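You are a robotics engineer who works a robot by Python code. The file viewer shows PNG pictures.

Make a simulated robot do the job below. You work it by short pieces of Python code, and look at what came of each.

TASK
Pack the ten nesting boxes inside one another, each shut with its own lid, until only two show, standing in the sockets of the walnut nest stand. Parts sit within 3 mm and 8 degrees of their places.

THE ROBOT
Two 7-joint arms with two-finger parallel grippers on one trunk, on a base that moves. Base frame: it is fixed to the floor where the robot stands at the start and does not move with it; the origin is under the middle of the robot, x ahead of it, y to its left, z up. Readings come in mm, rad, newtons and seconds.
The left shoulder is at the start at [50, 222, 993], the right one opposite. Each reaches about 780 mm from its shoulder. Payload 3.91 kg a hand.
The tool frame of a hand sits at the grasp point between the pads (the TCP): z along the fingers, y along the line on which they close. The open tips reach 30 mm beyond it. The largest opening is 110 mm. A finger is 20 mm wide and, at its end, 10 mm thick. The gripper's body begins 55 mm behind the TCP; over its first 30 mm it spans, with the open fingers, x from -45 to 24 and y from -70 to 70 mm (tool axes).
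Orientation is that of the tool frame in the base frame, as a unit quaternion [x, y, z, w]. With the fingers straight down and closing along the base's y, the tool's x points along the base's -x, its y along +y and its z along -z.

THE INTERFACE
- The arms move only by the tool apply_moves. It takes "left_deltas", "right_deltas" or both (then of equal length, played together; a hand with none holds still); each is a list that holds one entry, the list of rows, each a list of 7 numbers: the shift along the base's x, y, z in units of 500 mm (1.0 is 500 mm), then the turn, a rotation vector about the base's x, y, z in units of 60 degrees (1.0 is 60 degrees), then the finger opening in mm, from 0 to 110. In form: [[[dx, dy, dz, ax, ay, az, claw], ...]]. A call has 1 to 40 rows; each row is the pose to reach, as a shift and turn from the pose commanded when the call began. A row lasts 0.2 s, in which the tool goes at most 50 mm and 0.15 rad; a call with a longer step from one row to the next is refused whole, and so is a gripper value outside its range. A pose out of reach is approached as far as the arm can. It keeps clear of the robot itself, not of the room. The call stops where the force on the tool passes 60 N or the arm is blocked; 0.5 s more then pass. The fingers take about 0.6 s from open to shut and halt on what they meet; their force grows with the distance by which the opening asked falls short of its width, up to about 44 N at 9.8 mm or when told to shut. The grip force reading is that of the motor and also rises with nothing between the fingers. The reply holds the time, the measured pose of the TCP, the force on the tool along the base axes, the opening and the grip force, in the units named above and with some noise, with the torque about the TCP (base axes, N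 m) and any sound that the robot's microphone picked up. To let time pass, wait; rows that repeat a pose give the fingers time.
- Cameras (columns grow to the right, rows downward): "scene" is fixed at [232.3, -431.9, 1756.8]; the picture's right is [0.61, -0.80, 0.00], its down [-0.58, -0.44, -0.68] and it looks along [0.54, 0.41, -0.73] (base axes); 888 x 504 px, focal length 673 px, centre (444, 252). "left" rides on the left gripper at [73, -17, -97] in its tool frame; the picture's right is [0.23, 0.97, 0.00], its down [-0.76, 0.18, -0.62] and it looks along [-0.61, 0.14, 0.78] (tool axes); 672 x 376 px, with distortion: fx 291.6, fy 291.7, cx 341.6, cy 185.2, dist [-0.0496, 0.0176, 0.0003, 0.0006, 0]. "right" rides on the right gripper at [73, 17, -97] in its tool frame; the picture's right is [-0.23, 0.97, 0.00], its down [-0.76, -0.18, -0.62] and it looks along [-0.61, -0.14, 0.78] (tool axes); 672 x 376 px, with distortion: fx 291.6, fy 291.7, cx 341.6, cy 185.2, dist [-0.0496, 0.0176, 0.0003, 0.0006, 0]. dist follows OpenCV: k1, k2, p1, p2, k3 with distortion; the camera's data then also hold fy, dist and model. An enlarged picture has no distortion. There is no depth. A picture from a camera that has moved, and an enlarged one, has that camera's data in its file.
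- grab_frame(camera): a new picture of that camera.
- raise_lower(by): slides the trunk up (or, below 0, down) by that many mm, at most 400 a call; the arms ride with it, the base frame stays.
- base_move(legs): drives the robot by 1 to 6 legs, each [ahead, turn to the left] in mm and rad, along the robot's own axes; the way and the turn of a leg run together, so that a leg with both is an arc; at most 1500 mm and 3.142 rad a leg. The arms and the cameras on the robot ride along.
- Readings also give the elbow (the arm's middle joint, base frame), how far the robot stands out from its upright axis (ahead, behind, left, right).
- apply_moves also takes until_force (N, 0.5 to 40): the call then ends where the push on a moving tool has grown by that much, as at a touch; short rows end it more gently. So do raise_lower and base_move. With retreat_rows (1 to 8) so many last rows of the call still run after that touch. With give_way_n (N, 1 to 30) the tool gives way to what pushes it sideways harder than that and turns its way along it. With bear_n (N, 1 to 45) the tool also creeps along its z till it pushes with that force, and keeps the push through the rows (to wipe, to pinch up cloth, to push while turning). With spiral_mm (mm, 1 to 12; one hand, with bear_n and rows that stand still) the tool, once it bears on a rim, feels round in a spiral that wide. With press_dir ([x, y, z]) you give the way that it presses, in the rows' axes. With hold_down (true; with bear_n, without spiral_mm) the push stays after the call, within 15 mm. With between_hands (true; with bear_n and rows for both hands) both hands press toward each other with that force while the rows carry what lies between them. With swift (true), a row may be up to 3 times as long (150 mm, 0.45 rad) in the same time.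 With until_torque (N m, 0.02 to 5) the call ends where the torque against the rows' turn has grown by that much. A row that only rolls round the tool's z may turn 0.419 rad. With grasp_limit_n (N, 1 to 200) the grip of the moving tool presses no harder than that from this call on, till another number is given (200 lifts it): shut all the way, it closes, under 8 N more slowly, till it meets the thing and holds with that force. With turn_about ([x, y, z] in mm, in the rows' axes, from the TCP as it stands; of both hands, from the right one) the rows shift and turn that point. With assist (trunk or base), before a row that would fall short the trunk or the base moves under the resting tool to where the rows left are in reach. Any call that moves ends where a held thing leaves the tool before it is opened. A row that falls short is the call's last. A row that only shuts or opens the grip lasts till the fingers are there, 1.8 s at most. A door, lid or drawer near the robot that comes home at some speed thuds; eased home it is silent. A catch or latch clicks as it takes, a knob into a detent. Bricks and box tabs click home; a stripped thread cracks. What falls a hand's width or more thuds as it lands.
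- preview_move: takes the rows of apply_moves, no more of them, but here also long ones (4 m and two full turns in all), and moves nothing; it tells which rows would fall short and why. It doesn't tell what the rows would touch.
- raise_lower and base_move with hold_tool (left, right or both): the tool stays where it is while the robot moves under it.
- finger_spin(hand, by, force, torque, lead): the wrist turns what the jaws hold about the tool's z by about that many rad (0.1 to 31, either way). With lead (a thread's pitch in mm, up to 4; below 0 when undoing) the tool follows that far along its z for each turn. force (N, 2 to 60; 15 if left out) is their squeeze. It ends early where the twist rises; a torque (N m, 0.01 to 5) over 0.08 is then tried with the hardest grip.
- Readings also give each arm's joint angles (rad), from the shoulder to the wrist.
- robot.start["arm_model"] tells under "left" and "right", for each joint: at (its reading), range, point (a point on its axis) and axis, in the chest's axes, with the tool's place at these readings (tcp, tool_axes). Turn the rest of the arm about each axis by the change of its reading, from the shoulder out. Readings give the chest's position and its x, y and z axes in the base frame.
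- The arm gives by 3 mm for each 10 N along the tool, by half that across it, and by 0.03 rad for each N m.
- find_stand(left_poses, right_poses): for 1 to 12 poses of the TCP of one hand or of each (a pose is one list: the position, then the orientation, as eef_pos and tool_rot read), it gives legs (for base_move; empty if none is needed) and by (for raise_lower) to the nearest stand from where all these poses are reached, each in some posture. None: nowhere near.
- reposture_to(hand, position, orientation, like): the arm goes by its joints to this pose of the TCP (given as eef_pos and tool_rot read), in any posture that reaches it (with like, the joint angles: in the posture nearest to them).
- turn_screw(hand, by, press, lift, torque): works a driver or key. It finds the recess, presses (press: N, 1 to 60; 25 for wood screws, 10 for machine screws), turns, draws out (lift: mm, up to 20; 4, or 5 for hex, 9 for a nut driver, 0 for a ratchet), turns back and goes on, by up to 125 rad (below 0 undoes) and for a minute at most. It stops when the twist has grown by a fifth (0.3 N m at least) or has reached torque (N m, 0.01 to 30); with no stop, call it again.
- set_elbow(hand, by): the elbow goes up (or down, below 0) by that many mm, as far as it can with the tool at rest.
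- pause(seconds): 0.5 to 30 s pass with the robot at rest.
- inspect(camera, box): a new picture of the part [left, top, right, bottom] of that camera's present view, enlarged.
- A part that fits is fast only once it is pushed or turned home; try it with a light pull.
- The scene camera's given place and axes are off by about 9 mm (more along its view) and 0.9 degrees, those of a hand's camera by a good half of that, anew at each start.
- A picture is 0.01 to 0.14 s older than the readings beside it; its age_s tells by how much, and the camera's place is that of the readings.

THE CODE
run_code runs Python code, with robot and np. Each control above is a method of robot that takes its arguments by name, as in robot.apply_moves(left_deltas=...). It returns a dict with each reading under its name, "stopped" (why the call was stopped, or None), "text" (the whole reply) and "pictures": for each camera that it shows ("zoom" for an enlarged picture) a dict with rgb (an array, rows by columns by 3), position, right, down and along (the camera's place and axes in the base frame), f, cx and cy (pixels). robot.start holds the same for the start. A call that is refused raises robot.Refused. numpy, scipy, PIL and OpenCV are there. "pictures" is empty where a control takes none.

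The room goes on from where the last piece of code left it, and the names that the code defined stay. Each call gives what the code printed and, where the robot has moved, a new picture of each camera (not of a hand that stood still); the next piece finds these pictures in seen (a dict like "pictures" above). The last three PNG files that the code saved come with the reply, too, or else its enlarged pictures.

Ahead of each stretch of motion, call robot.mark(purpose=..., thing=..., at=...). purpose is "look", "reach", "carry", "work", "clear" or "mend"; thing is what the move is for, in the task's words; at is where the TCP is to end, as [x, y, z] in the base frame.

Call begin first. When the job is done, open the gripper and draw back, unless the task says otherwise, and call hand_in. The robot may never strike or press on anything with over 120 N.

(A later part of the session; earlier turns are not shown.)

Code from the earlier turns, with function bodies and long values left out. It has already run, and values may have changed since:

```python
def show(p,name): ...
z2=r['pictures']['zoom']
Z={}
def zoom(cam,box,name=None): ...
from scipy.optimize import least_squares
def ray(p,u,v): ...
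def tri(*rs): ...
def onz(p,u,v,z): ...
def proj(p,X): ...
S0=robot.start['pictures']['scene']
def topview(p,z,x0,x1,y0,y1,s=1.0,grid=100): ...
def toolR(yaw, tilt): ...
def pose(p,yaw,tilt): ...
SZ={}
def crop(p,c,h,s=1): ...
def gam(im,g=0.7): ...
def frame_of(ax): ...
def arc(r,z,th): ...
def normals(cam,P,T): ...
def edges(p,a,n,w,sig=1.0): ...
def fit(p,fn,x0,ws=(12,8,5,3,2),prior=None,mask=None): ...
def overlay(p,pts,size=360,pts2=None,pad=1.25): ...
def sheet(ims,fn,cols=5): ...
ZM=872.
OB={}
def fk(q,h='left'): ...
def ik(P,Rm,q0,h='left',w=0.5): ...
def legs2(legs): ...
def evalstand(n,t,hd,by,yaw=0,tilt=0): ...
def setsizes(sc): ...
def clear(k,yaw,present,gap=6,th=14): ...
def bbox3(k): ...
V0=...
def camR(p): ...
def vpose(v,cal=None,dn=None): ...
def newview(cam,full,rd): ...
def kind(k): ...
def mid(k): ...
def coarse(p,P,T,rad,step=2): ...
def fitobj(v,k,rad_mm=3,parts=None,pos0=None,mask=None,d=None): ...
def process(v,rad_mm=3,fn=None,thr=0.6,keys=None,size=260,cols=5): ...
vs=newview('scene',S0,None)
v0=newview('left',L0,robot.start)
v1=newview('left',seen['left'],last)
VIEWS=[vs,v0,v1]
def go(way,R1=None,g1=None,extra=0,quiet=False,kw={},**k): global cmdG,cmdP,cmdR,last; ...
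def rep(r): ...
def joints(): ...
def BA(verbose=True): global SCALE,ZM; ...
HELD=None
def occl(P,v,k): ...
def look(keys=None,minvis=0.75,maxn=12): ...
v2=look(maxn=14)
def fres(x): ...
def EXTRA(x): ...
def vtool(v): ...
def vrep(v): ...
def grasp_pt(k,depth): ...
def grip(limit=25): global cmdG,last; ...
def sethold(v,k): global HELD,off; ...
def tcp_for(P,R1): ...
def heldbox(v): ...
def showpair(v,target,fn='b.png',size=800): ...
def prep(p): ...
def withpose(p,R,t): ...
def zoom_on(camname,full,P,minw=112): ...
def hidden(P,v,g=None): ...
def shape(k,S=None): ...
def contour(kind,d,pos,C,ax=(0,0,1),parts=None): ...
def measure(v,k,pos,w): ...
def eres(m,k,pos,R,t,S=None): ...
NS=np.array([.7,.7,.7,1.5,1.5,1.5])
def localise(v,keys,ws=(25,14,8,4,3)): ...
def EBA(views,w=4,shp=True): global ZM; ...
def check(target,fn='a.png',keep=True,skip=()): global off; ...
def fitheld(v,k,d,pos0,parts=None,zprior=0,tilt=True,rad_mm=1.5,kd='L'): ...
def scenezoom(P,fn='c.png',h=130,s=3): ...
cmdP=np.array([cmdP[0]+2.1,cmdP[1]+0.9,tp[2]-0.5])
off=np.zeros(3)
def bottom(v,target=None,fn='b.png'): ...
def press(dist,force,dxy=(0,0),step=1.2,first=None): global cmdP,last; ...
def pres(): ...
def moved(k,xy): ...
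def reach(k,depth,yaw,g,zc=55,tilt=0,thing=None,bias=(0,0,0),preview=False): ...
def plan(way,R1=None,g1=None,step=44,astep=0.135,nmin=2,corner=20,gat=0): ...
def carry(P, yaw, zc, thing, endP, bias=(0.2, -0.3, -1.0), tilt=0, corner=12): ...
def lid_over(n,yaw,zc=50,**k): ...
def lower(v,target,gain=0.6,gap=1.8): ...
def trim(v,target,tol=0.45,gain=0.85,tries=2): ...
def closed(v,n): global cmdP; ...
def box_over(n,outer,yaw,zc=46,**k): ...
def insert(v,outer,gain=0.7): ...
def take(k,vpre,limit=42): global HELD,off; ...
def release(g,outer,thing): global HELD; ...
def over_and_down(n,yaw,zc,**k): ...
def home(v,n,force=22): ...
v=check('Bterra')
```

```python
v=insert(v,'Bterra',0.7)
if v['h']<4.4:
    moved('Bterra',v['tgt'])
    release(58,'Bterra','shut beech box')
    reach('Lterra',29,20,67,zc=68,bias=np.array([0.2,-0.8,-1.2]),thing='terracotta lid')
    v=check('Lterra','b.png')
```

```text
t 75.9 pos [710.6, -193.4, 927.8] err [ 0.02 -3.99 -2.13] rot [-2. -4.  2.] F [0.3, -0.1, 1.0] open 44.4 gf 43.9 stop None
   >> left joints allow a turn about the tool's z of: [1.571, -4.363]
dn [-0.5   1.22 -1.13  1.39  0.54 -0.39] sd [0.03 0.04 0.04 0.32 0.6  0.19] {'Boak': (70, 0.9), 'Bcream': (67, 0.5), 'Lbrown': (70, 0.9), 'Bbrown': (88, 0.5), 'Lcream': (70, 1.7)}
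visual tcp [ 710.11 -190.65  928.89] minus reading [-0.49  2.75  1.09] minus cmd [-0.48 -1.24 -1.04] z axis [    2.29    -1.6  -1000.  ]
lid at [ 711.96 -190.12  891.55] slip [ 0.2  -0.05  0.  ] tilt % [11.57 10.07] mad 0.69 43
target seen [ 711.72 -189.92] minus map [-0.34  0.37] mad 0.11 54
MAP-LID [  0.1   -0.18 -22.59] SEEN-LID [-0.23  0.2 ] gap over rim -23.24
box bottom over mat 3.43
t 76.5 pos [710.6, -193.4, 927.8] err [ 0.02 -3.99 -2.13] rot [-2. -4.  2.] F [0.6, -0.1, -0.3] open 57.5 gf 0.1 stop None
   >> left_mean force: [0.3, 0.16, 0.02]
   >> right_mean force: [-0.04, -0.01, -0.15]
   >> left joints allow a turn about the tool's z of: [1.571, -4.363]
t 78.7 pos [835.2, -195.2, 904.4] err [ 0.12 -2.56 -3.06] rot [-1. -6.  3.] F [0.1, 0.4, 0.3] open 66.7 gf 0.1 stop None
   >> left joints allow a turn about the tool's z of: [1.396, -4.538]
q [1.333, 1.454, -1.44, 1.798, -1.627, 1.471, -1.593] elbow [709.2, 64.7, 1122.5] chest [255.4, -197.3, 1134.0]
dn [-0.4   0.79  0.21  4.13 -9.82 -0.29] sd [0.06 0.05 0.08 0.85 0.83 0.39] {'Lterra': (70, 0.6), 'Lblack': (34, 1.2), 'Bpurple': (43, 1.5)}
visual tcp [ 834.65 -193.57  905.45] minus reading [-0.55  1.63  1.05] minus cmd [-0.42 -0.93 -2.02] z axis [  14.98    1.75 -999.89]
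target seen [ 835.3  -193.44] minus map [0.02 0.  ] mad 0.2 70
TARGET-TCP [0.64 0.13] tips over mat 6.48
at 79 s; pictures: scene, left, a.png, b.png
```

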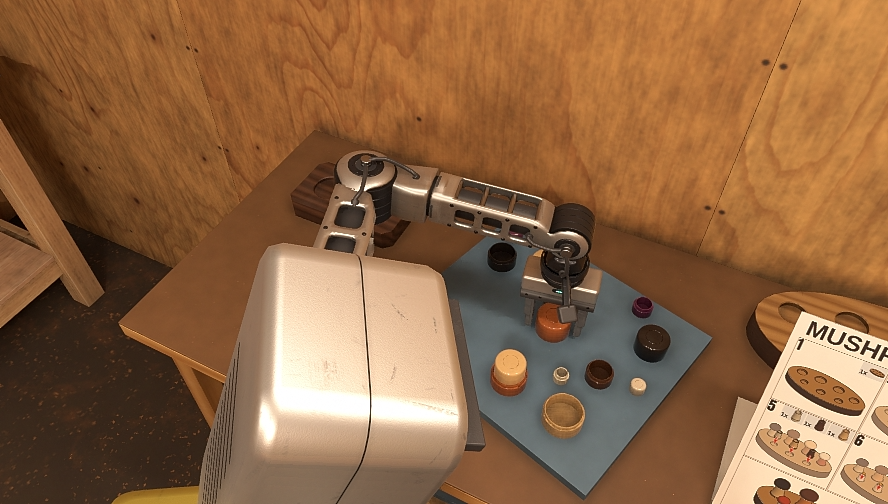

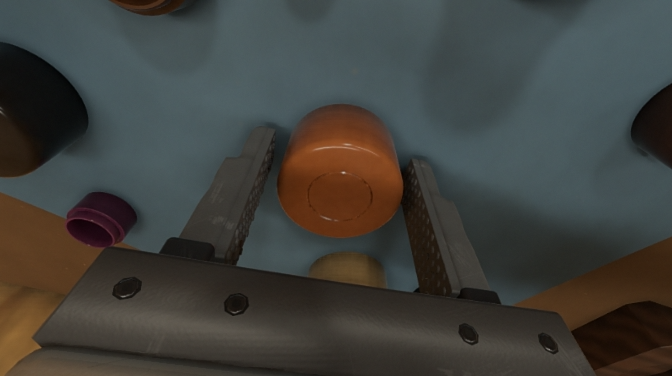

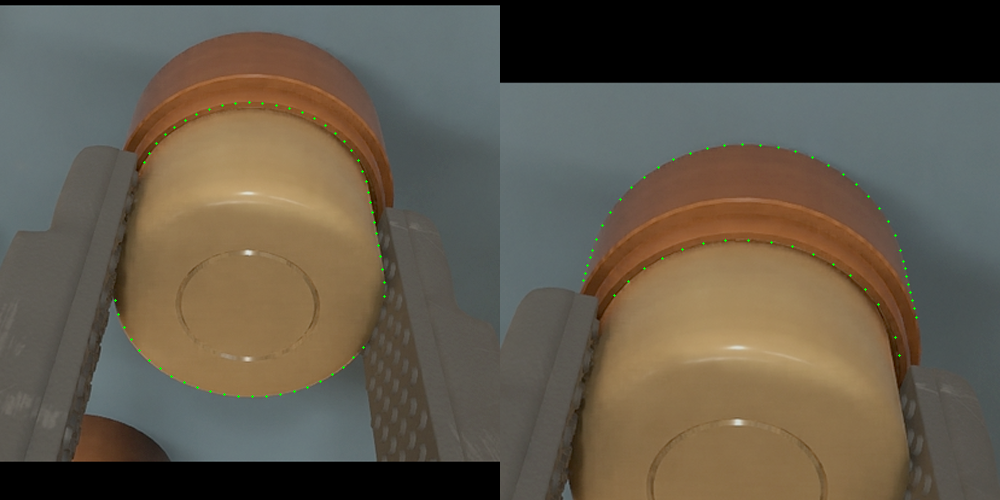

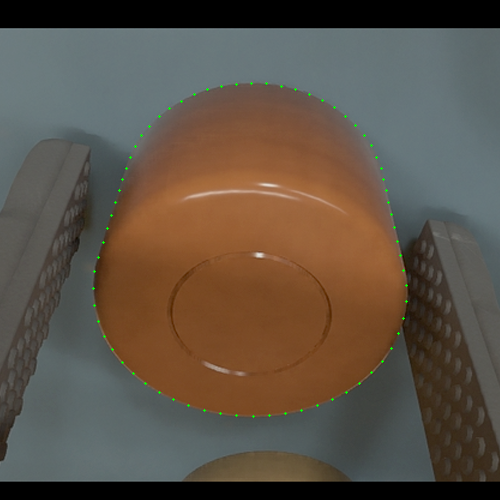

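```python
def localise(v,keys,ws=(25,14,8,4,3)):
    for w in ws:
        M={k:measure(v,k,OB[k]['pos'],w) for k in keys}; c=max(2,w/3)
        def res(dn):
            R,t=vpose(v,dn=dn); r=np.concatenate([eres(M[k],k,OB[k]['pos'],R,t) for k in keys])
            r=np.sign(r)*c*np.sqrt(2*(np.sqrt(1+(r/c)**2)-1) if w>10 else np.log1p((r/c)**2))
            return np.r_[r,2.5*dn/NS]
        s=least_squares(res,v['dn'],diff_step=None,x_scale=1.0,jac='3-point'); v['dn']=s.x
    R,t=vpose(v); sd=2*np.sqrt(np.diag(np.linalg.inv(s.jac.T@s.jac)))
    print('dn',v['dn'],'sd',sd,{k:(int(M[k]['ok'].sum()),round(float(np.median(np.abs(eres(M[k],k,OB[k]['pos'],R,t)))),1)) for k in keys if M[k]['ok'].any()})
    v['use']={k:OB[k].get('id',k) for k in keys}
VIEWS.pop()
EBA(VIEWS,3,shp=False)
v=check('Lterra','b.png')
take('Lterra',v)
v=over_and_down('terra',20,62,bias=(-0.3,-1.1,-1.3))
```

```text
EBA med 0.65 -> 0.63 left [  1.99  -8.14  -2.25  -0.78 -10.42 -11.62] ZM 869.01 
dn [ 0.15  0.52  0.27  1.3  -0.09  0.16] sd [0.05 0.04 0.07 0.6  0.69 0.33] {'Lterra': (70, 0.6), 'Lblack': (34, 0.6), 'Bpurple': (35, 1.2)}
visual tcp [ 835.2  -193.8   905.51] minus reading [0.   1.4  1.11] minus cmd [ 0.13 -1.16 -1.96] z axis [   5.25   -1.07 -999.99]
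target seen [ 835.61 -193.76] minus map [0.01 0.01] mad 0.2 70
TARGET-TCP [0.4  0.04] tips over mat 6.49
t 79.7 pos [835.1, -195.3, 904.3] err [ 0.02 -2.66 -3.16] rot [-1. -6.  3.] F [0.7, 0.0, -0.4] open 54.5 gf 43.9 stop None
   >> left_mean force: [0.02, 0.04, 0.17]
   >> right_mean force: [0.06, -0.01, 0.11]
   >> left joints allow a turn about the tool's z of: [1.396, -4.538]
dn [-0.03  0.8   0.53  1.1  -4.09 -1.86] sd [0.08 0.11 0.04 0.97 0.7  0.43] {'Lblack': (34, 1.1), 'Lbrown': (21, 0.4), 'Bpurple': (34, 3.2)}
visual tcp [ 834.87 -193.56  905.67] minus reading [-0.23  1.74  1.37] minus cmd [-0.21 -0.92 -1.79] z axis [   9.6    -1.58 -999.95]
held Lterra in tool [-0.52  0.18 36.66] moved [0.05 0.5  0.  ] tilt fit [-0.64  0.17] mad 0.25 65
free z check [-0.12 -0.1   0.27]
t 81.7 pos [713.6, -190.3, 960.7] err [ 2.01 -1.12 -3.84] rot [-1. -6.  3.] F [-0.9, -0.8, 0.0] open 54.5 gf 44.5 stop None
   >> left joints allow a turn about the tool's z of: [1.745, -4.189]
q [1.391, 1.587, -1.319, 2.297, -1.529, 1.62, -1.227] elbow [690.1, 96.7, 1137.8] chest [255.4, -197.3, 1134.0]
dn [-0.69 -0.66  0.94  0.26  0.35 -0.13] sd [0.03 0.03 0.04 0.26 0.4  0.12] {'Bterra': (61, 4.1), 'Boak': (46, 1.9), 'Bcream': (88, 0.5), 'Bbrown': (88, 0.7), 'Lbrown': (41, 0.4), 'Lcream': (70, 2.1), 'Lblack': (48, 0.9)}
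visual tcp [ 712.24 -190.28  962.17] minus reading [-1.36  0.02  1.47] minus cmd [ 0.65 -1.11 -2.37] z axis [   5.57   -1.02 -999.98]
lid at [ 712.87 -189.98  925.51] slip [-0.   -0.01  0.  ] tilt % [-0.11 -0.08] mad 0.24 65
target seen [ 712.06 -190.15] minus map [ 0.34 -0.23] mad 0.2 60
MAP-LID [ -1.15   0.06 -56.49] SEEN-LID [-0.81 -0.17] gap over rim 29.84
at 82 s; pictures: scene, left, b.png, a.png
```

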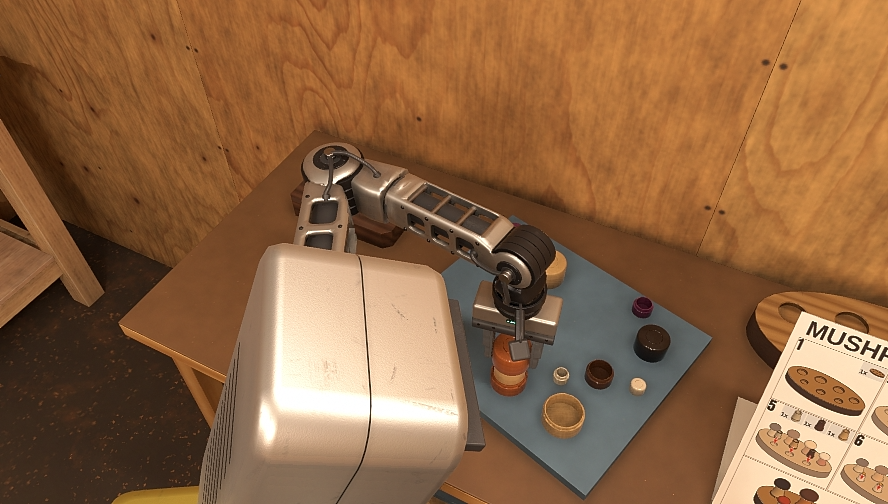

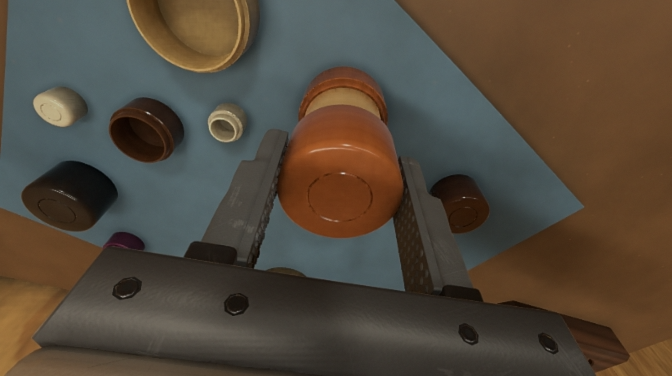

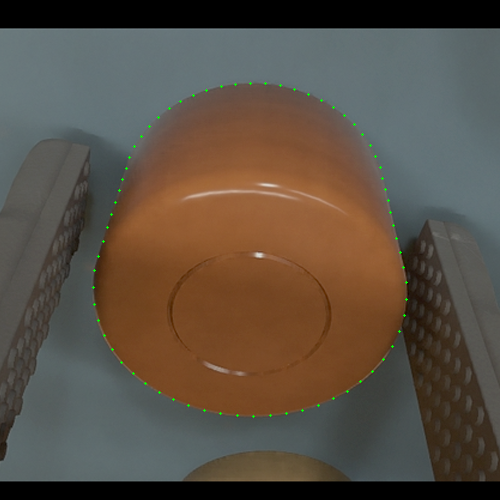

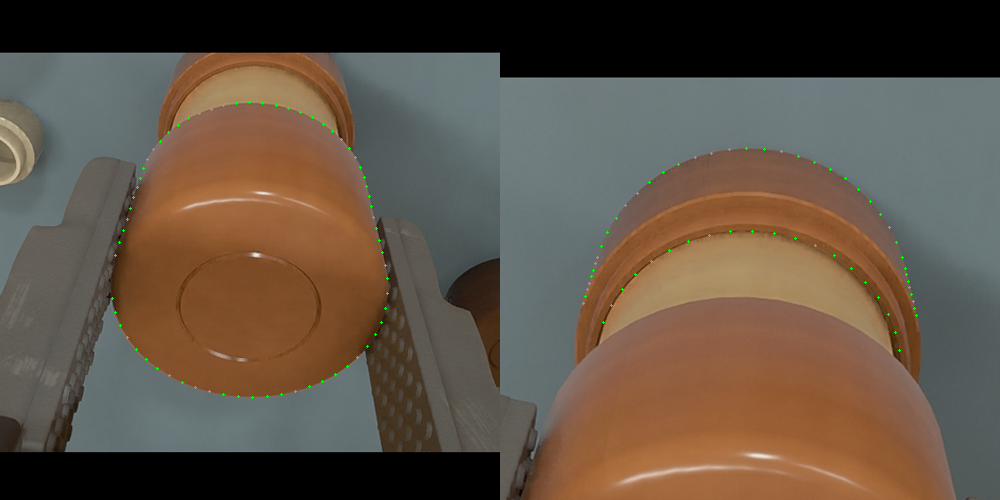

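```python
VIEWS.pop(); moved('Bterra',v['tgt'])
lower(v,'Bterra',0.55,gap=2.0); v=check('Bterra',keep=False)
v,e=trim(v,'Bterra',tol=0.65,tries=1,gain=0.7)
if e<0.65: v,r=home(v,'terra',22)
```

```text
t 83.0 pos [712.3, -191.4, 935.0] err [ 1.15 -2.13 -1.7 ] rot [-1. -6.  3.] F [-0.7, -0.2, -0.5] open 54.5 gf 43.9 stop None
   >> left joints allow a turn about the tool's z of: [1.745, -4.189]
dn [-2.06 -0.14  0.19 -0.71  0.91  0.13] sd [0.03 0.03 0.03 0.25 0.39 0.14] {'Bterra': (36, 0.4), 'Boak': (48, 1.3), 'Bcream': (81, 0.5), 'Bbrown': (88, 0.6), 'Lbrown': (38, 0.8), 'Lcream': (58, 2.3), 'Lblack': (31, 0.9)}
visual tcp [ 711.68 -190.6   936.2 ] minus reading [-0.62  0.8   1.2 ] minus cmd [ 0.53 -1.33 -0.49] z axis [   4.86   -2.06 -999.99]
lid at [ 712.26 -190.34  899.54] slip [-0.03 -0.02  0.  ] tilt % [-0.28 -0.21] mad 0.26 65
target seen [ 712.08 -190.17] minus map [ 0.02 -0.02] mad 0.12 39
MAP-LID [ -0.19   0.18 -30.53] SEEN-LID [-0.18  0.17] gap over rim 3.87
t 86.3 pos [712.0, -192.3, 926.6] err [ 0.96 -3.13 -0.8 ] rot [-3. -9.  5.] F [1.7, -0.5, 2.4] open 54.5 gf 44.2 stop stopped in row 14 (left hand): the force on the tool changed by as much as was asked; the commanded pose now lies on the row's line, as far along as the tool got
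   >> left joints allow a turn about the tool's z of: [1.745, -4.189]
   >> heard: snap
   >> stopped in row 14 (left hand): the force on the tool changed by as much as was asked; the commanded pose now lies on the row's line, as far along as the tool got
dn [ 0.31  0.43 -0.22  0.09  0.88 -0.69] sd [0.03 0.03 0.03 0.27 0.37 0.15] {'Boak': (50, 1.2), 'Bcream': (77, 0.4), 'Bbrown': (88, 0.8), 'Lbrown': (35, 0.8), 'Lcream': (46, 2.1), 'Lblack': (24, 0.5)}
visual tcp [ 711.73 -190.25  927.56] minus reading [-0.27  2.05  0.96] minus cmd [ 0.68 -1.08  0.16] z axis [   6.91   -2.85 -999.97]
lid at [ 712.46 -189.95  890.9 ] slip [0.05 0.05 0.  ] tilt % [-0.45  0.19] mad 0.25 62
target seen [ 712.25 -190.19] minus map [ 0.19 -0.03] mad 0.06 33
MAP-LID [ -0.4   -0.2  -21.88] SEEN-LID [-0.21 -0.23] gap over rim -4.77
at 86 s; pictures: scene, left, a.png, b.png
```

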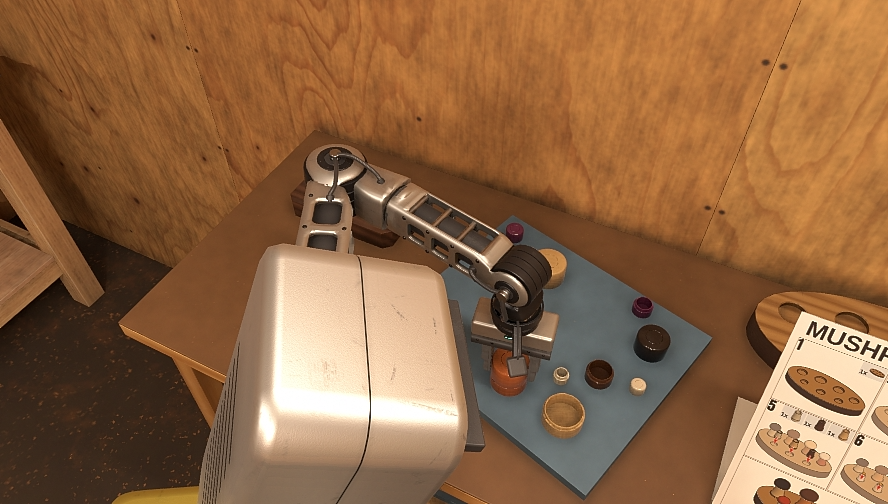

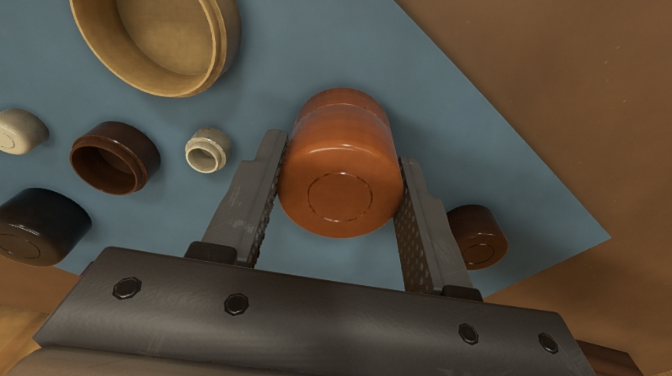

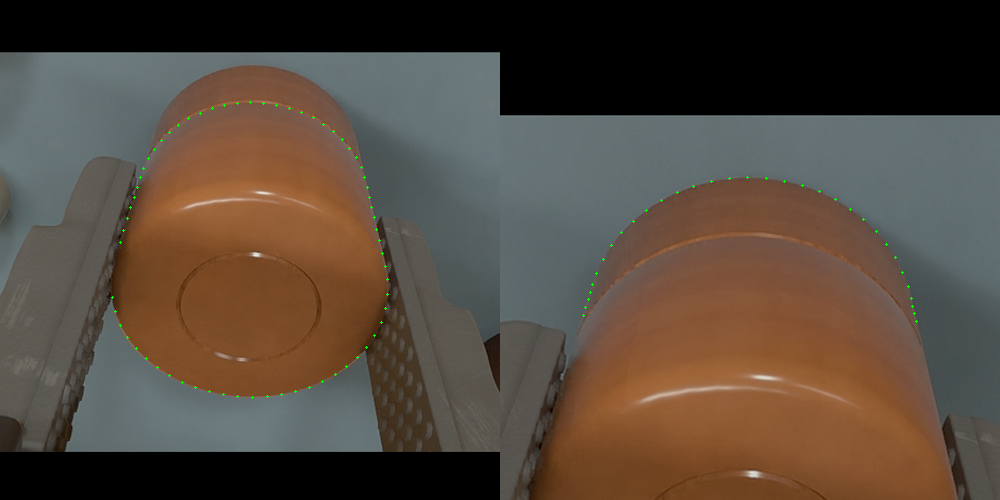

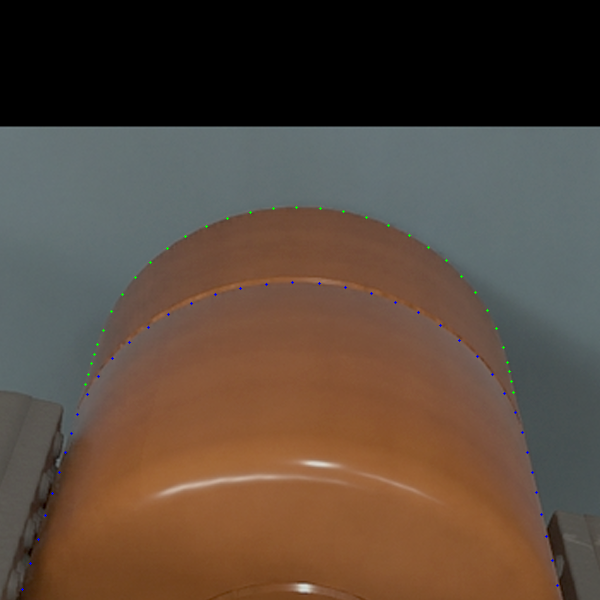

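```python
closed(v,'terra')
def sock(c,R,ch,dep,C):
    a0=np.arctan2(C[1]-c[1],C[0]-c[0]); full=np.linspace(0,2*np.pi,60,endpoint=False)
    parts=[arc(R+ch,0,full),arc(R,-ch,a0+np.pi+np.linspace(-1.5,1.5,30)),arc(R,-dep,a0+np.pi+np.linspace(-1.1,1.1,20))]
    return np.vstack([p[0] for p in parts])+c,np.vstack([p[1] for p in parts]),np.array(['top']*60+['in']*30+['fl']*20)
pS=withpose(SZ['stand'],*vpose(vs)); pz2=withpose(z2,*vpose(vs)); pl2=withpose(Z['l2'],*vpose(v0))
SK={};ims=[]
for nm,a,b,R in (('SL',(330,172),(421,240),30.7),('SR',(546,250),(217,231),28.4)):
    c,er=tri(ray(pz2,*a),ray(pl2,*b)); print(nm,c,er)
    ps=[pS,withpose(V0[nm],*vpose(v0))]; x=np.r_[c,R,1.5,7]
    for w in(5,3,2,2):
        M=[]
        for p in ps:
            P,T,l=sock(x[:3],*x[3:],p['position']); aa,n=normals(p,P,T); e,ok,_=edges(p,aa,n,w); M.append((p,e,n,ok))
        s=least_squares(lambda y:np.concatenate([((proj(p,sock(y[:3],*y[3:],p['position'])[0])-e)*n).sum(1)[ok] for p,e,n,ok in M]),x,loss='cauchy',f_scale=0.7); x=s.x
    print(x,np.median(np.abs(s.fun))); SK[nm]=x; OB[nm].update(pos=x[:3].copy(),R=x[3]+x[4])
    ims+=[overlay(p,proj(p,sock(x[:3],*x[3:],p['position'])[0]),450) for p in ps]
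sheet(ims,'a.png',2)
for yaw in (35,45,55):
    R1=toolR(yaw,0); tg=tcp_for(SK['SR'][:3]+[0,0,HELD['drop']-7],R1); z=tg[2]+40
    print(yaw,tg,robot.preview_move(left_deltas=[plan([[cmdP[0],cmdP[1],z],[*tg[:2],z],tg],R1,gat=25)])['text'])
```

```text
lid in tool [-0.52  0.18 36.66] -> [-0.71  0.26 36.89] mad 0.43 60 lid-body [0.31 0.32]
SL [850.47 306.61 890.85] [np.float64(0.3452026904680499), np.float64(0.34520269046756624)]
[851.28 307.52 890.34  30.35   1.54   7.  ] 0.2385224260872726
SR [868.95 204.49 890.84] [np.float64(0.11025860673946547), np.float64(0.11025860673962047)]
[869.72 205.13 890.35  28.06   1.53   7.  ] 0.15549605114498422
35 [869.29 204.51 941.9 ] every row is in reach
45 [869.4  204.44 941.9 ] every row is in reach
55 [869.53 204.4  941.9 ] every row is in reach
at 86 s; pictures: scene, a.png
```

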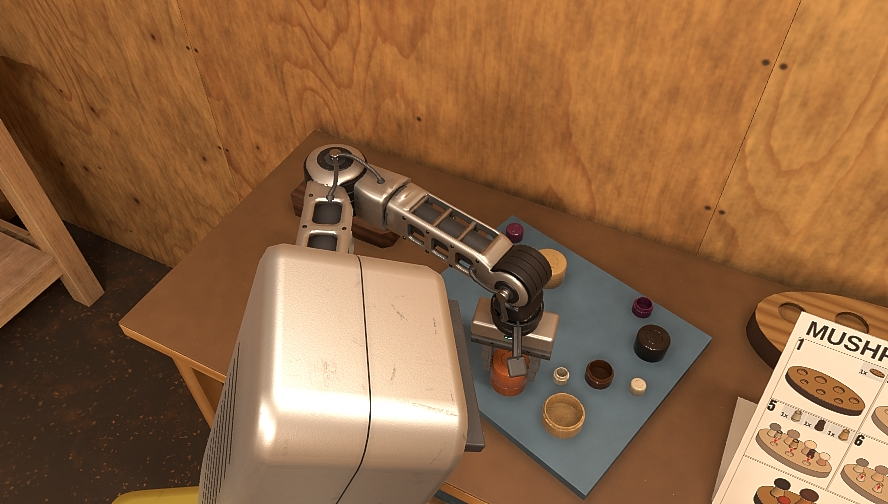

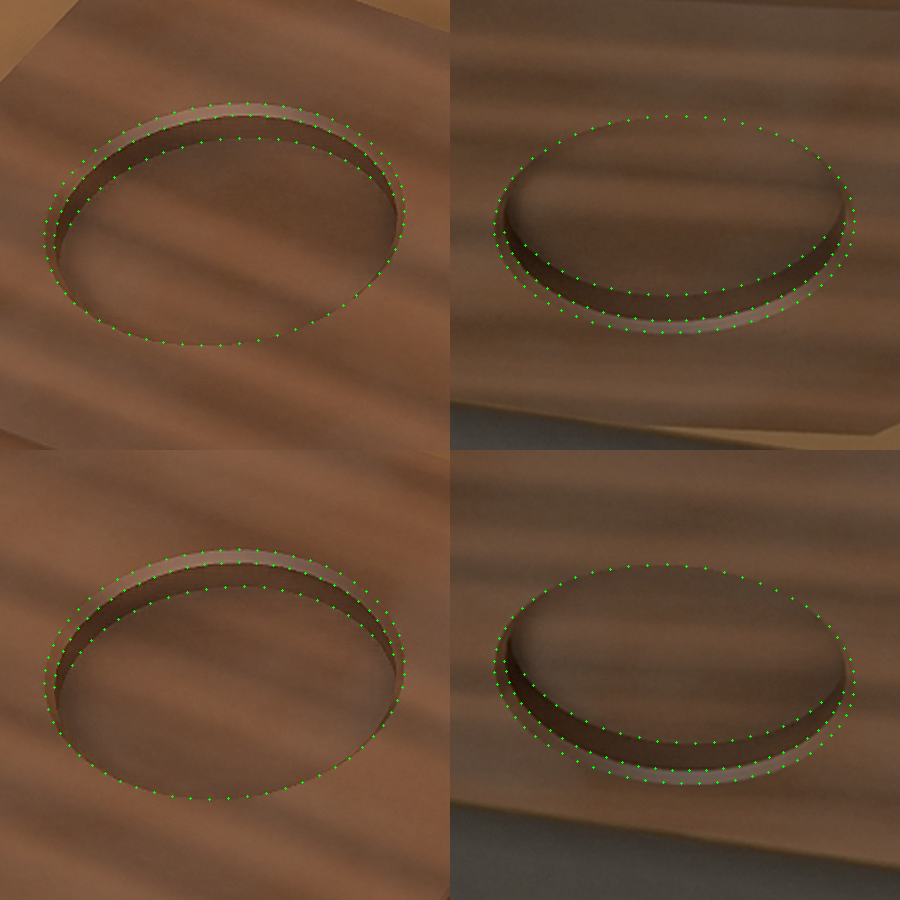

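```python
S=SK['SR'][:3]
carry(S+[0,0,7+HELD['drop']],50,50,'terracotta nest into the smaller socket of the walnut nest stand',S+[0,0,HELD['drop']-7],bias=(0.3,-1.0,-1.2))
def sockpts(nm,C):
    x=SK[nm]; c=x[:3];R,ch,dep=x[3:]
    a0=np.arctan2(C[1]-c[1],C[0]-c[0]); full=np.linspace(0,2*np.pi,90,endpoint=False)
    parts=[arc(R+ch,0,full),arc(R,-ch,full),arc(R,-dep,full)]
    P=np.vstack([p[0] for p in parts]);T=np.vstack([p[1] for p in parts])
    d=C-c-P; vis=np.ones(len(P),bool)
    for zz,rr in((0,R+ch),(-ch,R)):
        q=P+d*((zz-P[:,2])/d[:,2])[:,None]; vis&=(P[:,2]>=zz-1e-6)|(np.hypot(q[:,0],q[:,1])<rr-0.3)
    return P[vis]+c,T[vis]
def checksock(nm,others=(),fn='a.png'):
    v=look(minvis=0.4,maxn=5); keys=list(v['z']); pc=withpose(v['full'],*vpose(v)); ss=[nm]+list(others)
    tp,Rt=vtool(v); v['held']=(tp+Rt@HELD['off']-[0,0,HELD['drop']],HELD['R']+0.5,HELD['H']+HELD['drop'])
    for s in ss: v['z'][s]=zoom_on('left',pc,sockpts(s,pc['position'])[0])
    for w in (20,12,8,4,3,3):
        tp,Rt=vtool(v); v['held']=(tp+Rt@HELD['off']-[0,0,HELD['drop']],HELD['R']+0.2,HELD['H']+HELD['drop'])
        M={k:measure(v,k,OB[k]['pos'],w) for k in keys}; MS=[]; c=max(2,w/3)
        for s in ss:
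            p=withpose(v['z'][s],*vpose(v)); P,T=sockpts(s,p['position']); m=~hidden(P,v)&~occl(P,v,s); P=P[m];T=T[m]
            if len(P)<3: continue
            a,n=normals(p,P,T); e,ok,st=edges(p,a,n,w); ok=(st>0.5)&(a[:,0]>5)&(a[:,0]<667)&(a[:,1]>5)&(a[:,1]<372); MS.append((s,p,P[ok],e[ok],n[ok]))
        def res(dn):
            R,t=vpose(v,dn=dn); r=[0.15*eres(M[k],k,OB[k]['pos'],R,t) for k in keys]
            for s,p,P,e,n in MS:
                q=(P-t)@R; r.append(((q[:,:2]/q[:,2:]*p['f']+[p['cx'],p['cy']]-e)*n).sum(1)/0.5)
            r=np.concatenate(r); r=np.sign(r)*c*np.sqrt(2*(np.sqrt(1+(r/c)**2)-1) if w>10 else np.log1p((r/c)**2))
            return np.r_[r,2.5*dn/(NS*[1.5,1.5,1.5,1,1,1])]
        so=least_squares(res,v['dn'],jac='3-point'); v['dn']=so.x
    print('dn',v['dn'],'sd',2*np.sqrt(np.diag(np.linalg.inv(so.jac.T@so.jac))),keys,[(m[0],len(m[2])) for m in MS],'med',np.median(np.abs(so.fun)).round(2)); vrep(v)
    ims=[]
    for s,p,P,e,n in MS:
        p=withpose(v['z'][s],*vpose(v))
        if len(P)>2: ims.append(overlay(p,proj(p,P),700,pad=1.2))
    sheet(ims,fn,len(ims))
    k=HELD['k']; pc=withpose(v['full'],*vpose(v)); tp,Rt=vtool(v); v['z'][k]=zoom_on('left',pc,heldbox(v)); pred=tp+Rt@HELD['off']
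    f=fitheld(v,k,OB[k],pred,tilt=False); v['lid']=f['x'][:3]; print('slip',v['lid']-pred,f['mad']); bottom(v,None,fn=None)
    v['tgt']=SK[nm][:2]; print('SOCKET-BOTTOM',SK[nm][:3]-v['bot'])
    return v
v=checksock('SR',['SL'])
```

```text
t 90.9 pos [870.2, 203.5, 955.0] err [ 1.04 -1.92 -2.1 ] rot [ 2. -4.  1.] F [0.4, 0.1, -0.5] open 54.5 gf 44.1 stop None
   >> left joints allow a turn about the tool's z of: [0.698, -5.236]
q [1.391, 2.054, -1.497, 1.196, -1.466, 1.52, -2.274] elbow [582.8, 180.5, 1156.4] chest [254.9, -198.4, 1135.4]
dn [ 0.3  -0.24 -0.18 -0.41  0.2  -0.18] sd [0.08 0.05 0.16 1.06 1.11 0.43] [] [('SR', 77), ('SL', 38)] med 0.53
visual tcp [869.56 203.96 956.23] minus reading [-0.64  0.46  1.23] minus cmd [ 0.4  -1.45 -0.87] z axis [   2.67    2.68 -999.99]
slip [0.1  0.05 0.  ] 0.48539810987199977
box bottom [869.74 204.29 897.69] minus lid [-0.28 -0.53] mad 0.09 24
SOCKET-BOTTOM [-0.01  0.83 -7.34]
at 91 s; pictures: scene, left, a.png
```

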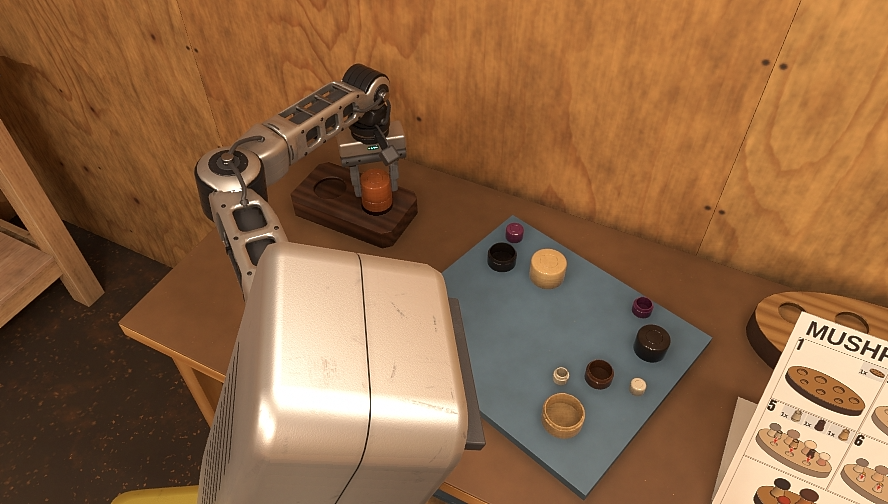

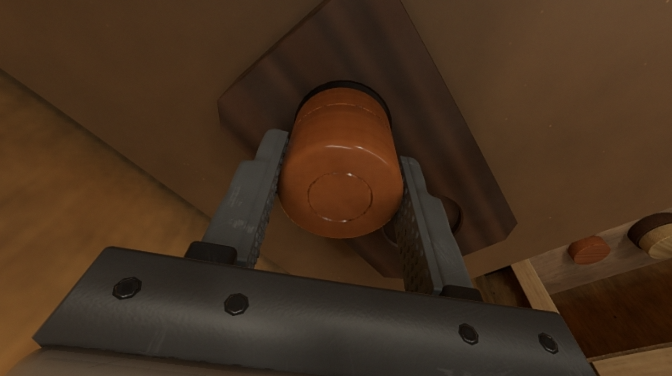

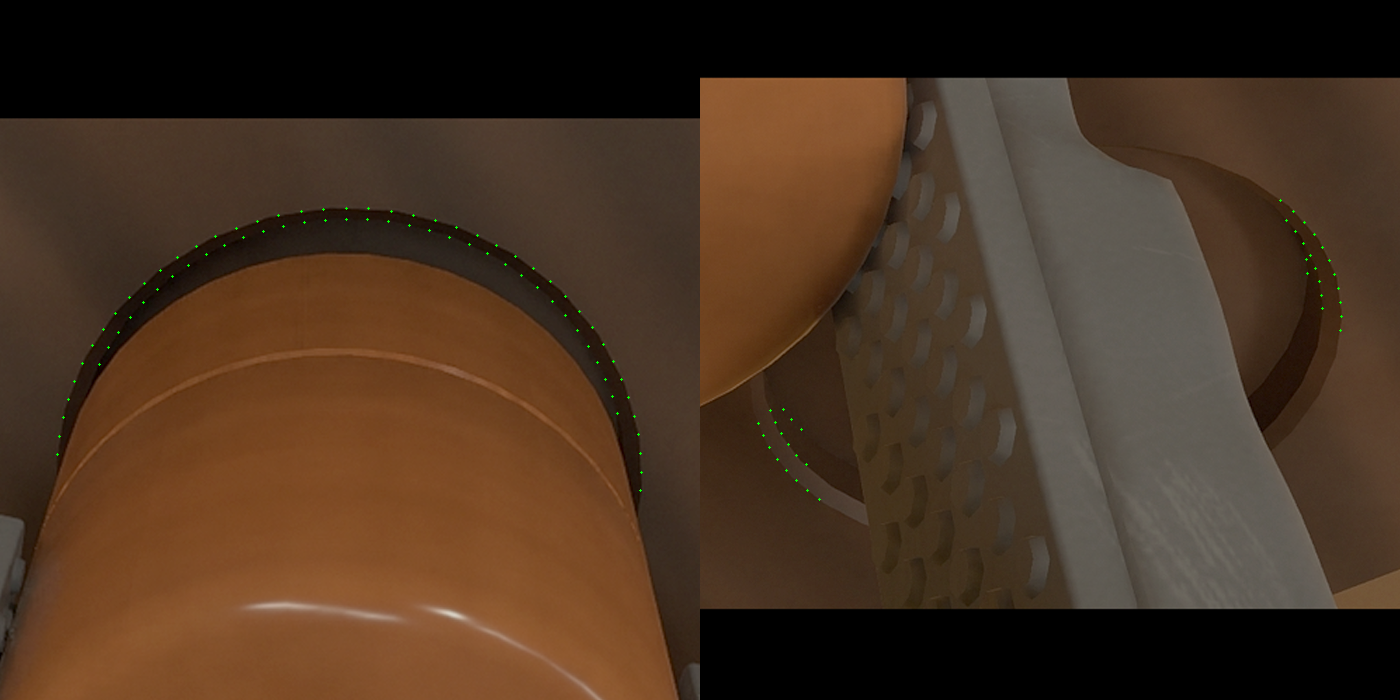

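```python
press(16.0,6,(-0.1,0.5),step=2.0,first=[1.5,4.5])
v=checksock('SR',['SL'])
z=scenezoom(SK['SR'][:3]+[0,0,20],h=170,s=2)
```

```text
t 92.9 pos [870.4, 202.9, 942.0] err [ 1.34 -3.02  0.9 ] rot [ 3. -7.  1.] F [0.9, 0.6, 5.5] open 54.5 gf 44.1 stop None
   >> left joints allow a turn about the tool's z of: [0.698, -5.236]
dn [ 0.07  0.06 -0.3  -0.69  0.35  0.64] sd [0.07 0.05 0.15 1.02 1.06 0.42] [] [('SR', 67), ('SL', 60)] med 0.52
visual tcp [869.91 204.46 942.04] minus reading [-0.49  1.56  0.04] minus cmd [ 0.85 -1.46  0.94] z axis [   4.08    3.59 -999.99]
slip [0.06 0.04 0.  ] 0.5467219105049543
box bottom [870.27 205.25 883.5 ] minus lid [-0.1  -0.09] mad 0.37 19
SOCKET-BOTTOM [-0.55 -0.13  6.85]
at 93 s; pictures: scene, left, a.png, c.png
```

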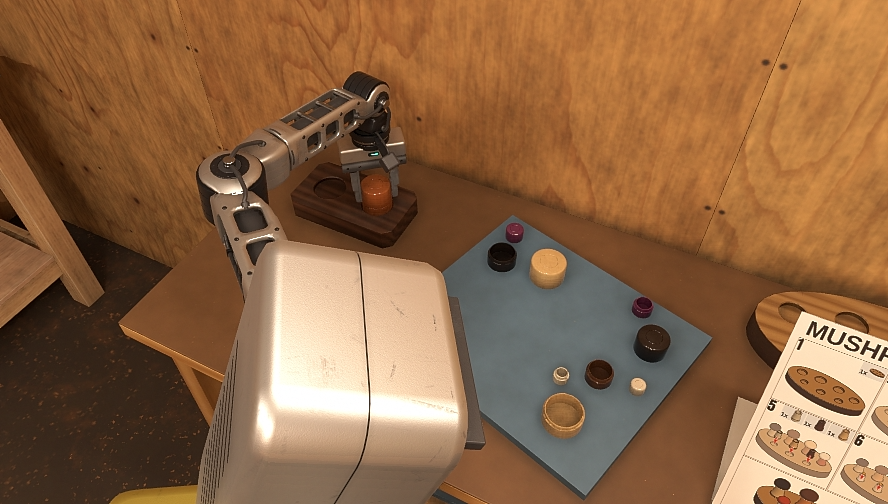

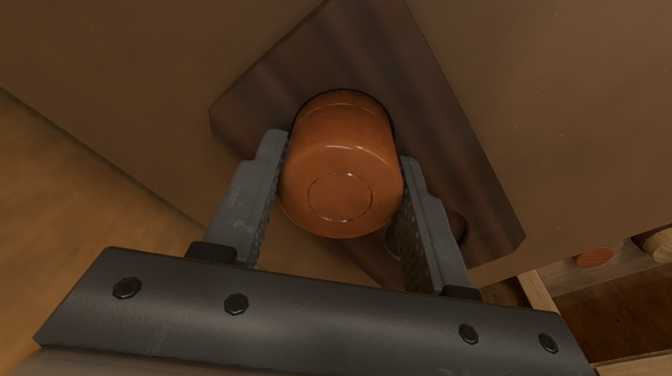

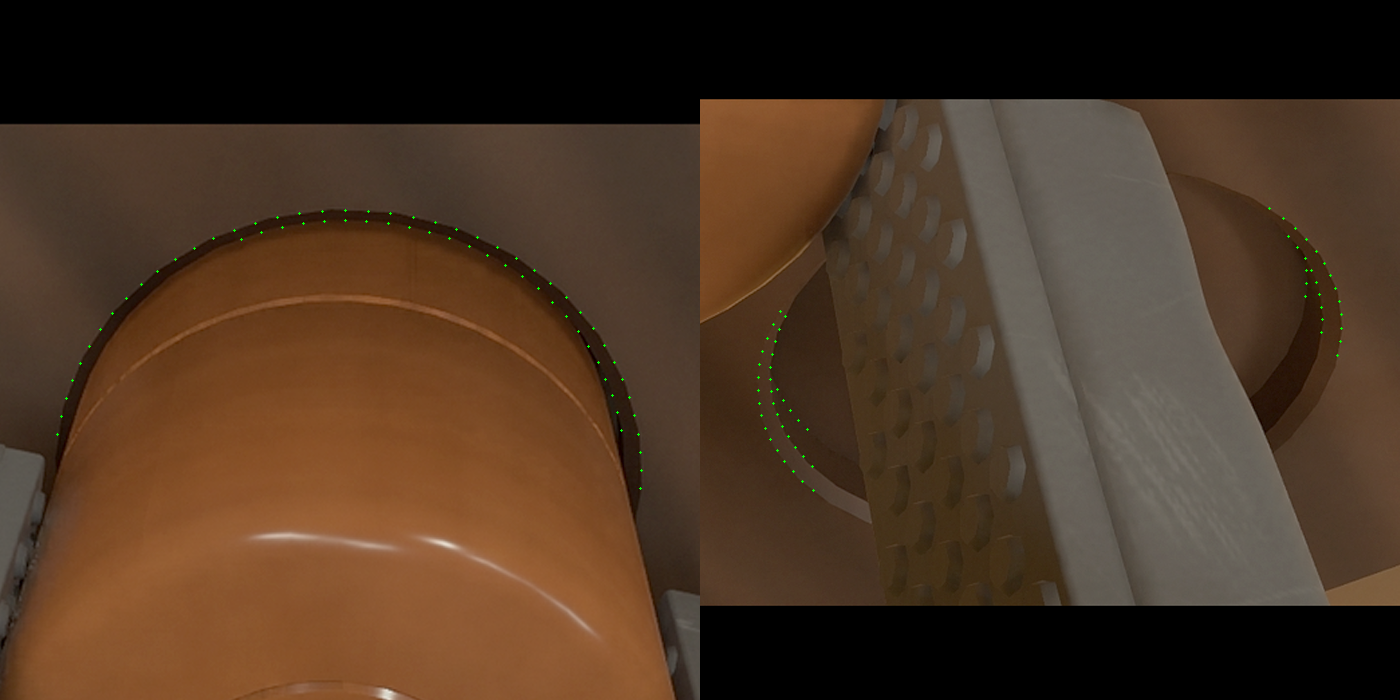

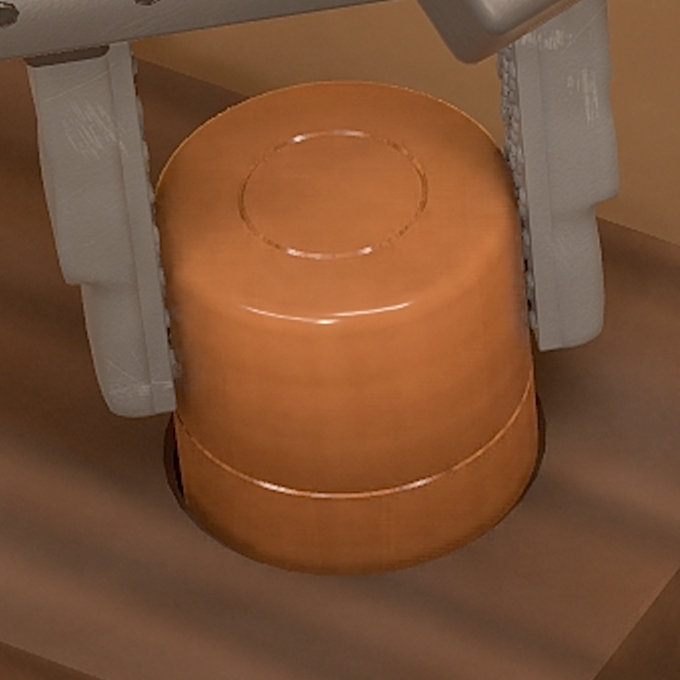

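```python
p1=withpose(v1['full'],*vpose(v1));p2=withpose(v2['full'],*vpose(v2));ps=withpose(S0,*vpose(vs))
print('card front',tri(ray(p1,317,78),ray(p2,103,55)))
print('card back',tri(ray(p1,384,141),ray(p2,203,191),ray(ps,740,398)))
print('card top',tri(ray(p1,382,220),ray(ps,802,313)))
for k in ['Lcream','Bcream']:
    pr=[j for j in pres() if not(k=='Bcream' and j=='Lcream')]
    print(k,OB[k]['pos'],[(y,round(clear(k,y,pr,gap=4.5,th=11))) for y in range(-60,61,10)])
def reach(k,depth,yaw,g,zc=55,tilt=0,thing=None,bias=(0,0,0),preview=False,z0=None):
    R1=toolR(yaw,tilt); tip=OB[k]['pos']+[0,0,OB[k]['H']-depth]; tg=tip-R1.apply([0,0,30])
    z=ZM+zc+30; za=z if z0 is None else ZM+z0+30
    way=[[cmdP[0],cmdP[1],max(za,cmdP[2])],[*(tg-bias)[:2],z],tg-bias]
    if preview: print(robot.preview_move(left_deltas=[plan(way,R1,g,corner=15,step=40,gat=20)])['text']); return
    robot.mark(purpose='reach',thing=thing or k[1:]+' lid',at=[float(a) for a in tg])
    r=go(way,R1,g,corner=15,step=40,gat=20 if z0 is None else 45); joints(); return r
reach('Lcream',11.5,-10,32,z0=95,preview=True)
```

```text
card front (array([ 718.27, -512.27,  851.97]), [np.float64(0.8326606381481656), np.float64(0.8326606381483089)])
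card back (array([ 908.73, -481.2 ,  849.21]), [np.float64(2.570372819829382), np.float64(0.8264141922294784), np.float64(1.8133497436732813)])
card top (array([ 866.8 , -487.98, 1114.07]), [np.float64(2.040569726767986), np.float64(2.040569726767643)])
Lcream [ 814.68 -352.66  869.01] [(-60, 26), (-50, 23), (-40, 18), (-30, 14), (-20, 11), (-10, 9), (0, 9), (10, 10), (20, 10), (30, 9), (40, 9), (50, 10), (60, 13)]
Bcream [ 762.24 -251.8   869.01] [(-60, 12), (-50, 11), (-40, 10), (-30, 10), (-20, 12), (-10, 14), (0, 11), (10, 9), (20, 8), (30, 9), (40, 10), (50, 9), (60, 8)]
every row is in reach
at 93 s; pictures: scene
```

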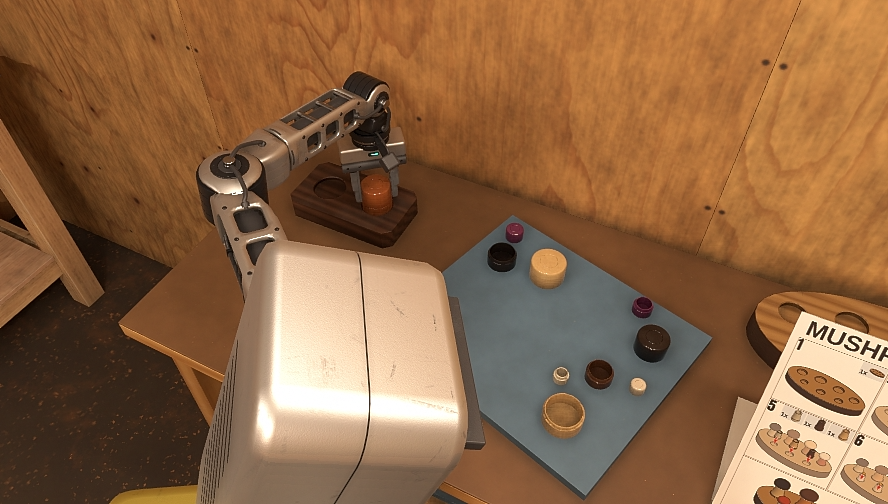

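```python
release(72,'SR','terracotta nest in its socket')
reach('Lcream',11,-10,33,z0=102,zc=56,bias=np.array([0.2,-0.9,-1.3]))
v=check('Lcream')
```

```text
t 93.9 pos [870.5, 202.7, 941.7] err [ 1.44 -3.22  0.6 ] rot [ 4. -5.  1.] F [-0.1, 0.6, 0.5] open 72.2 gf 0.0 stop None
   >> left_mean force: [-0.09, -0.11, 0.09]
   >> right_mean force: [-0.03, -0.05, -0.27]
   >> left joints allow a turn about the tool's z of: [0.698, -5.236]
t 100.1 pos [814.9, -353.2, 903.1] err [ 0.42 -1.44 -3.25] rot [-0. -2.  0.] F [0.4, -0.9, 0.0] open 33.2 gf 0.1 stop None
   >> left joints allow a turn about the tool's z of: [1.047, -4.887]
q [1.339, 0.963, -1.377, 1.543, -1.705, 1.566, -1.897] elbow [750.2, -73.5, 1097.5] chest [254.5, -197.9, 1136.2]
dn [-0.72 -0.36 -0.08  1.01  1.89 -0.82] sd [0.03 0.02 0.05 0.37 0.4  0.25] {'Lcream': (70, 1.1), 'Bbrown': (88, 0.6), 'Bcream': (88, 0.8), 'Loak': (29, 0.4)}
visual tcp [ 814.14 -352.87  904.59] minus reading [-0.76  0.33  1.49] minus cmd [-0.34 -1.11 -1.76] z axis [   2.95   -1.31 -999.99]
target seen [ 814.65 -352.59] minus map [-0.03  0.07] mad 0.66 70
TARGET-TCP [0.51 0.29] tips over mat 5.57
at 100 s; pictures: scene, left, a.png
```

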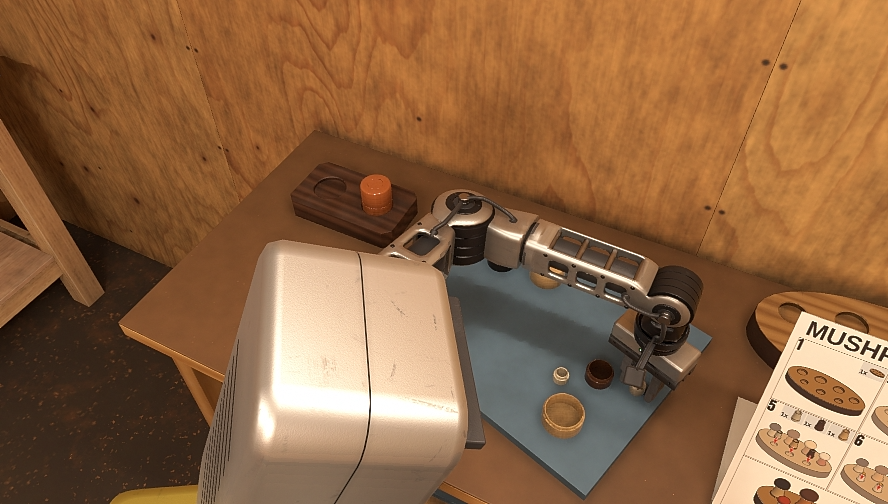

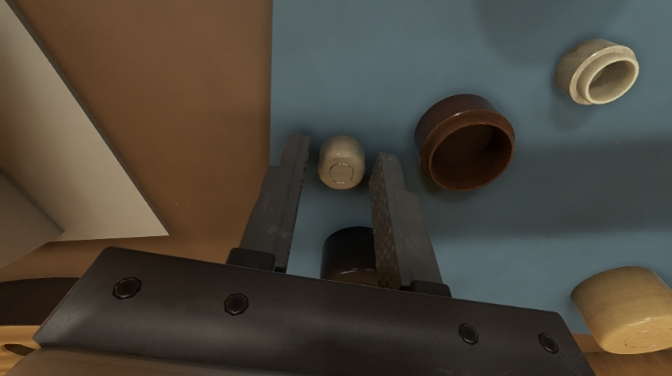

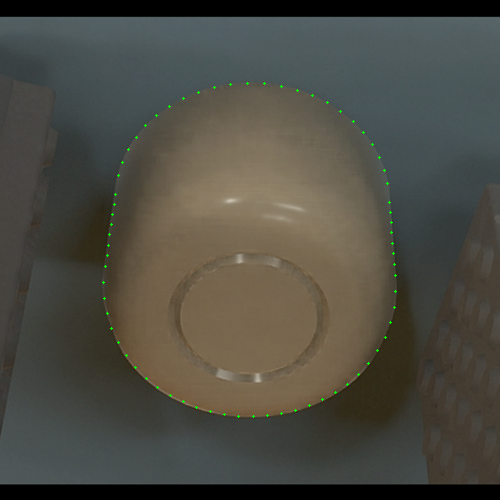

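```python
take('Lcream',v,40)
lid_over('cream',-10,zc=42,bias=(0,-0.9,-1.3))
v=check('Bcream')
```

```text
t 100.7 pos [814.9, -353.1, 903.0] err [ 0.42 -1.34 -3.35] rot [-0. -2.  0.] F [-0.9, 0.3, 0.3] open 21.9 gf 43.7 stop None
   >> left_mean force: [0.13, 0.36, 0.21]
   >> right_mean force: [-0.22, -0.17, 0.26]
   >> left joints allow a turn about the tool's z of: [1.047, -4.887]
dn [-0.77 -0.33  0.03  0.24  1.31 -0.89] sd [0.04 0.03 0.09 0.56 0.47 0.28] {'Bbrown': (88, 0.6), 'Bcream': (88, 0.7), 'Loak': (29, 0.5)}
visual tcp [ 814.09 -352.75  904.59] minus reading [-0.81  0.35  1.59] minus cmd [-0.39 -0.99 -1.76] z axis [   3.57   -2.08 -999.99]
held Lcream in tool [-0.82  0.19 35.58] moved [ 0.38 -0.12  0.  ] tilt fit [2.74 0.25] mad 0.45 30
free z check [-0.77 -0.15  1.04]
t 102.5 pos [761.8, -253.1, 926.2] err [ 0.4  -2.15 -1.59] rot [-0. -2.  0.] F [1.2, -0.1, 0.2] open 21.9 gf 44.0 stop None
   >> left joints allow a turn about the tool's z of: [1.222, -4.712]
q [1.295, 1.332, -1.332, 2.007, -1.644, 1.569, -1.798] elbow [726.7, 33.9, 1115.8] chest [254.5, -197.9, 1136.2]
dn [-0.88  0.4  -0.    1.1   1.29  0.4 ] sd [0.06 0.05 0.08 0.92 0.76 0.38] {'Bcream': (36, 0.4), 'Boak': (45, 0.7), 'Bbrown': (43, 0.6)}
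visual tcp [ 761.99 -252.47  926.12] minus reading [ 0.19  0.63 -0.08] minus cmd [ 0.59 -1.52 -1.67] z axis [   0.56   -3.79 -999.99]
lid at [ 762.91 -252.53  890.54] slip [0.06 0.03 0.  ] tilt % [ 4.81 -0.51] mad 0.62 30
target seen [ 762.24 -251.81] minus map [-0.   -0.01] mad 0.25 35
MAP-LID [ -0.67   0.72 -21.53] SEEN-LID [-0.67  0.72] gap over rim 3.63
at 103 s; pictures: scene, left, a.png
```

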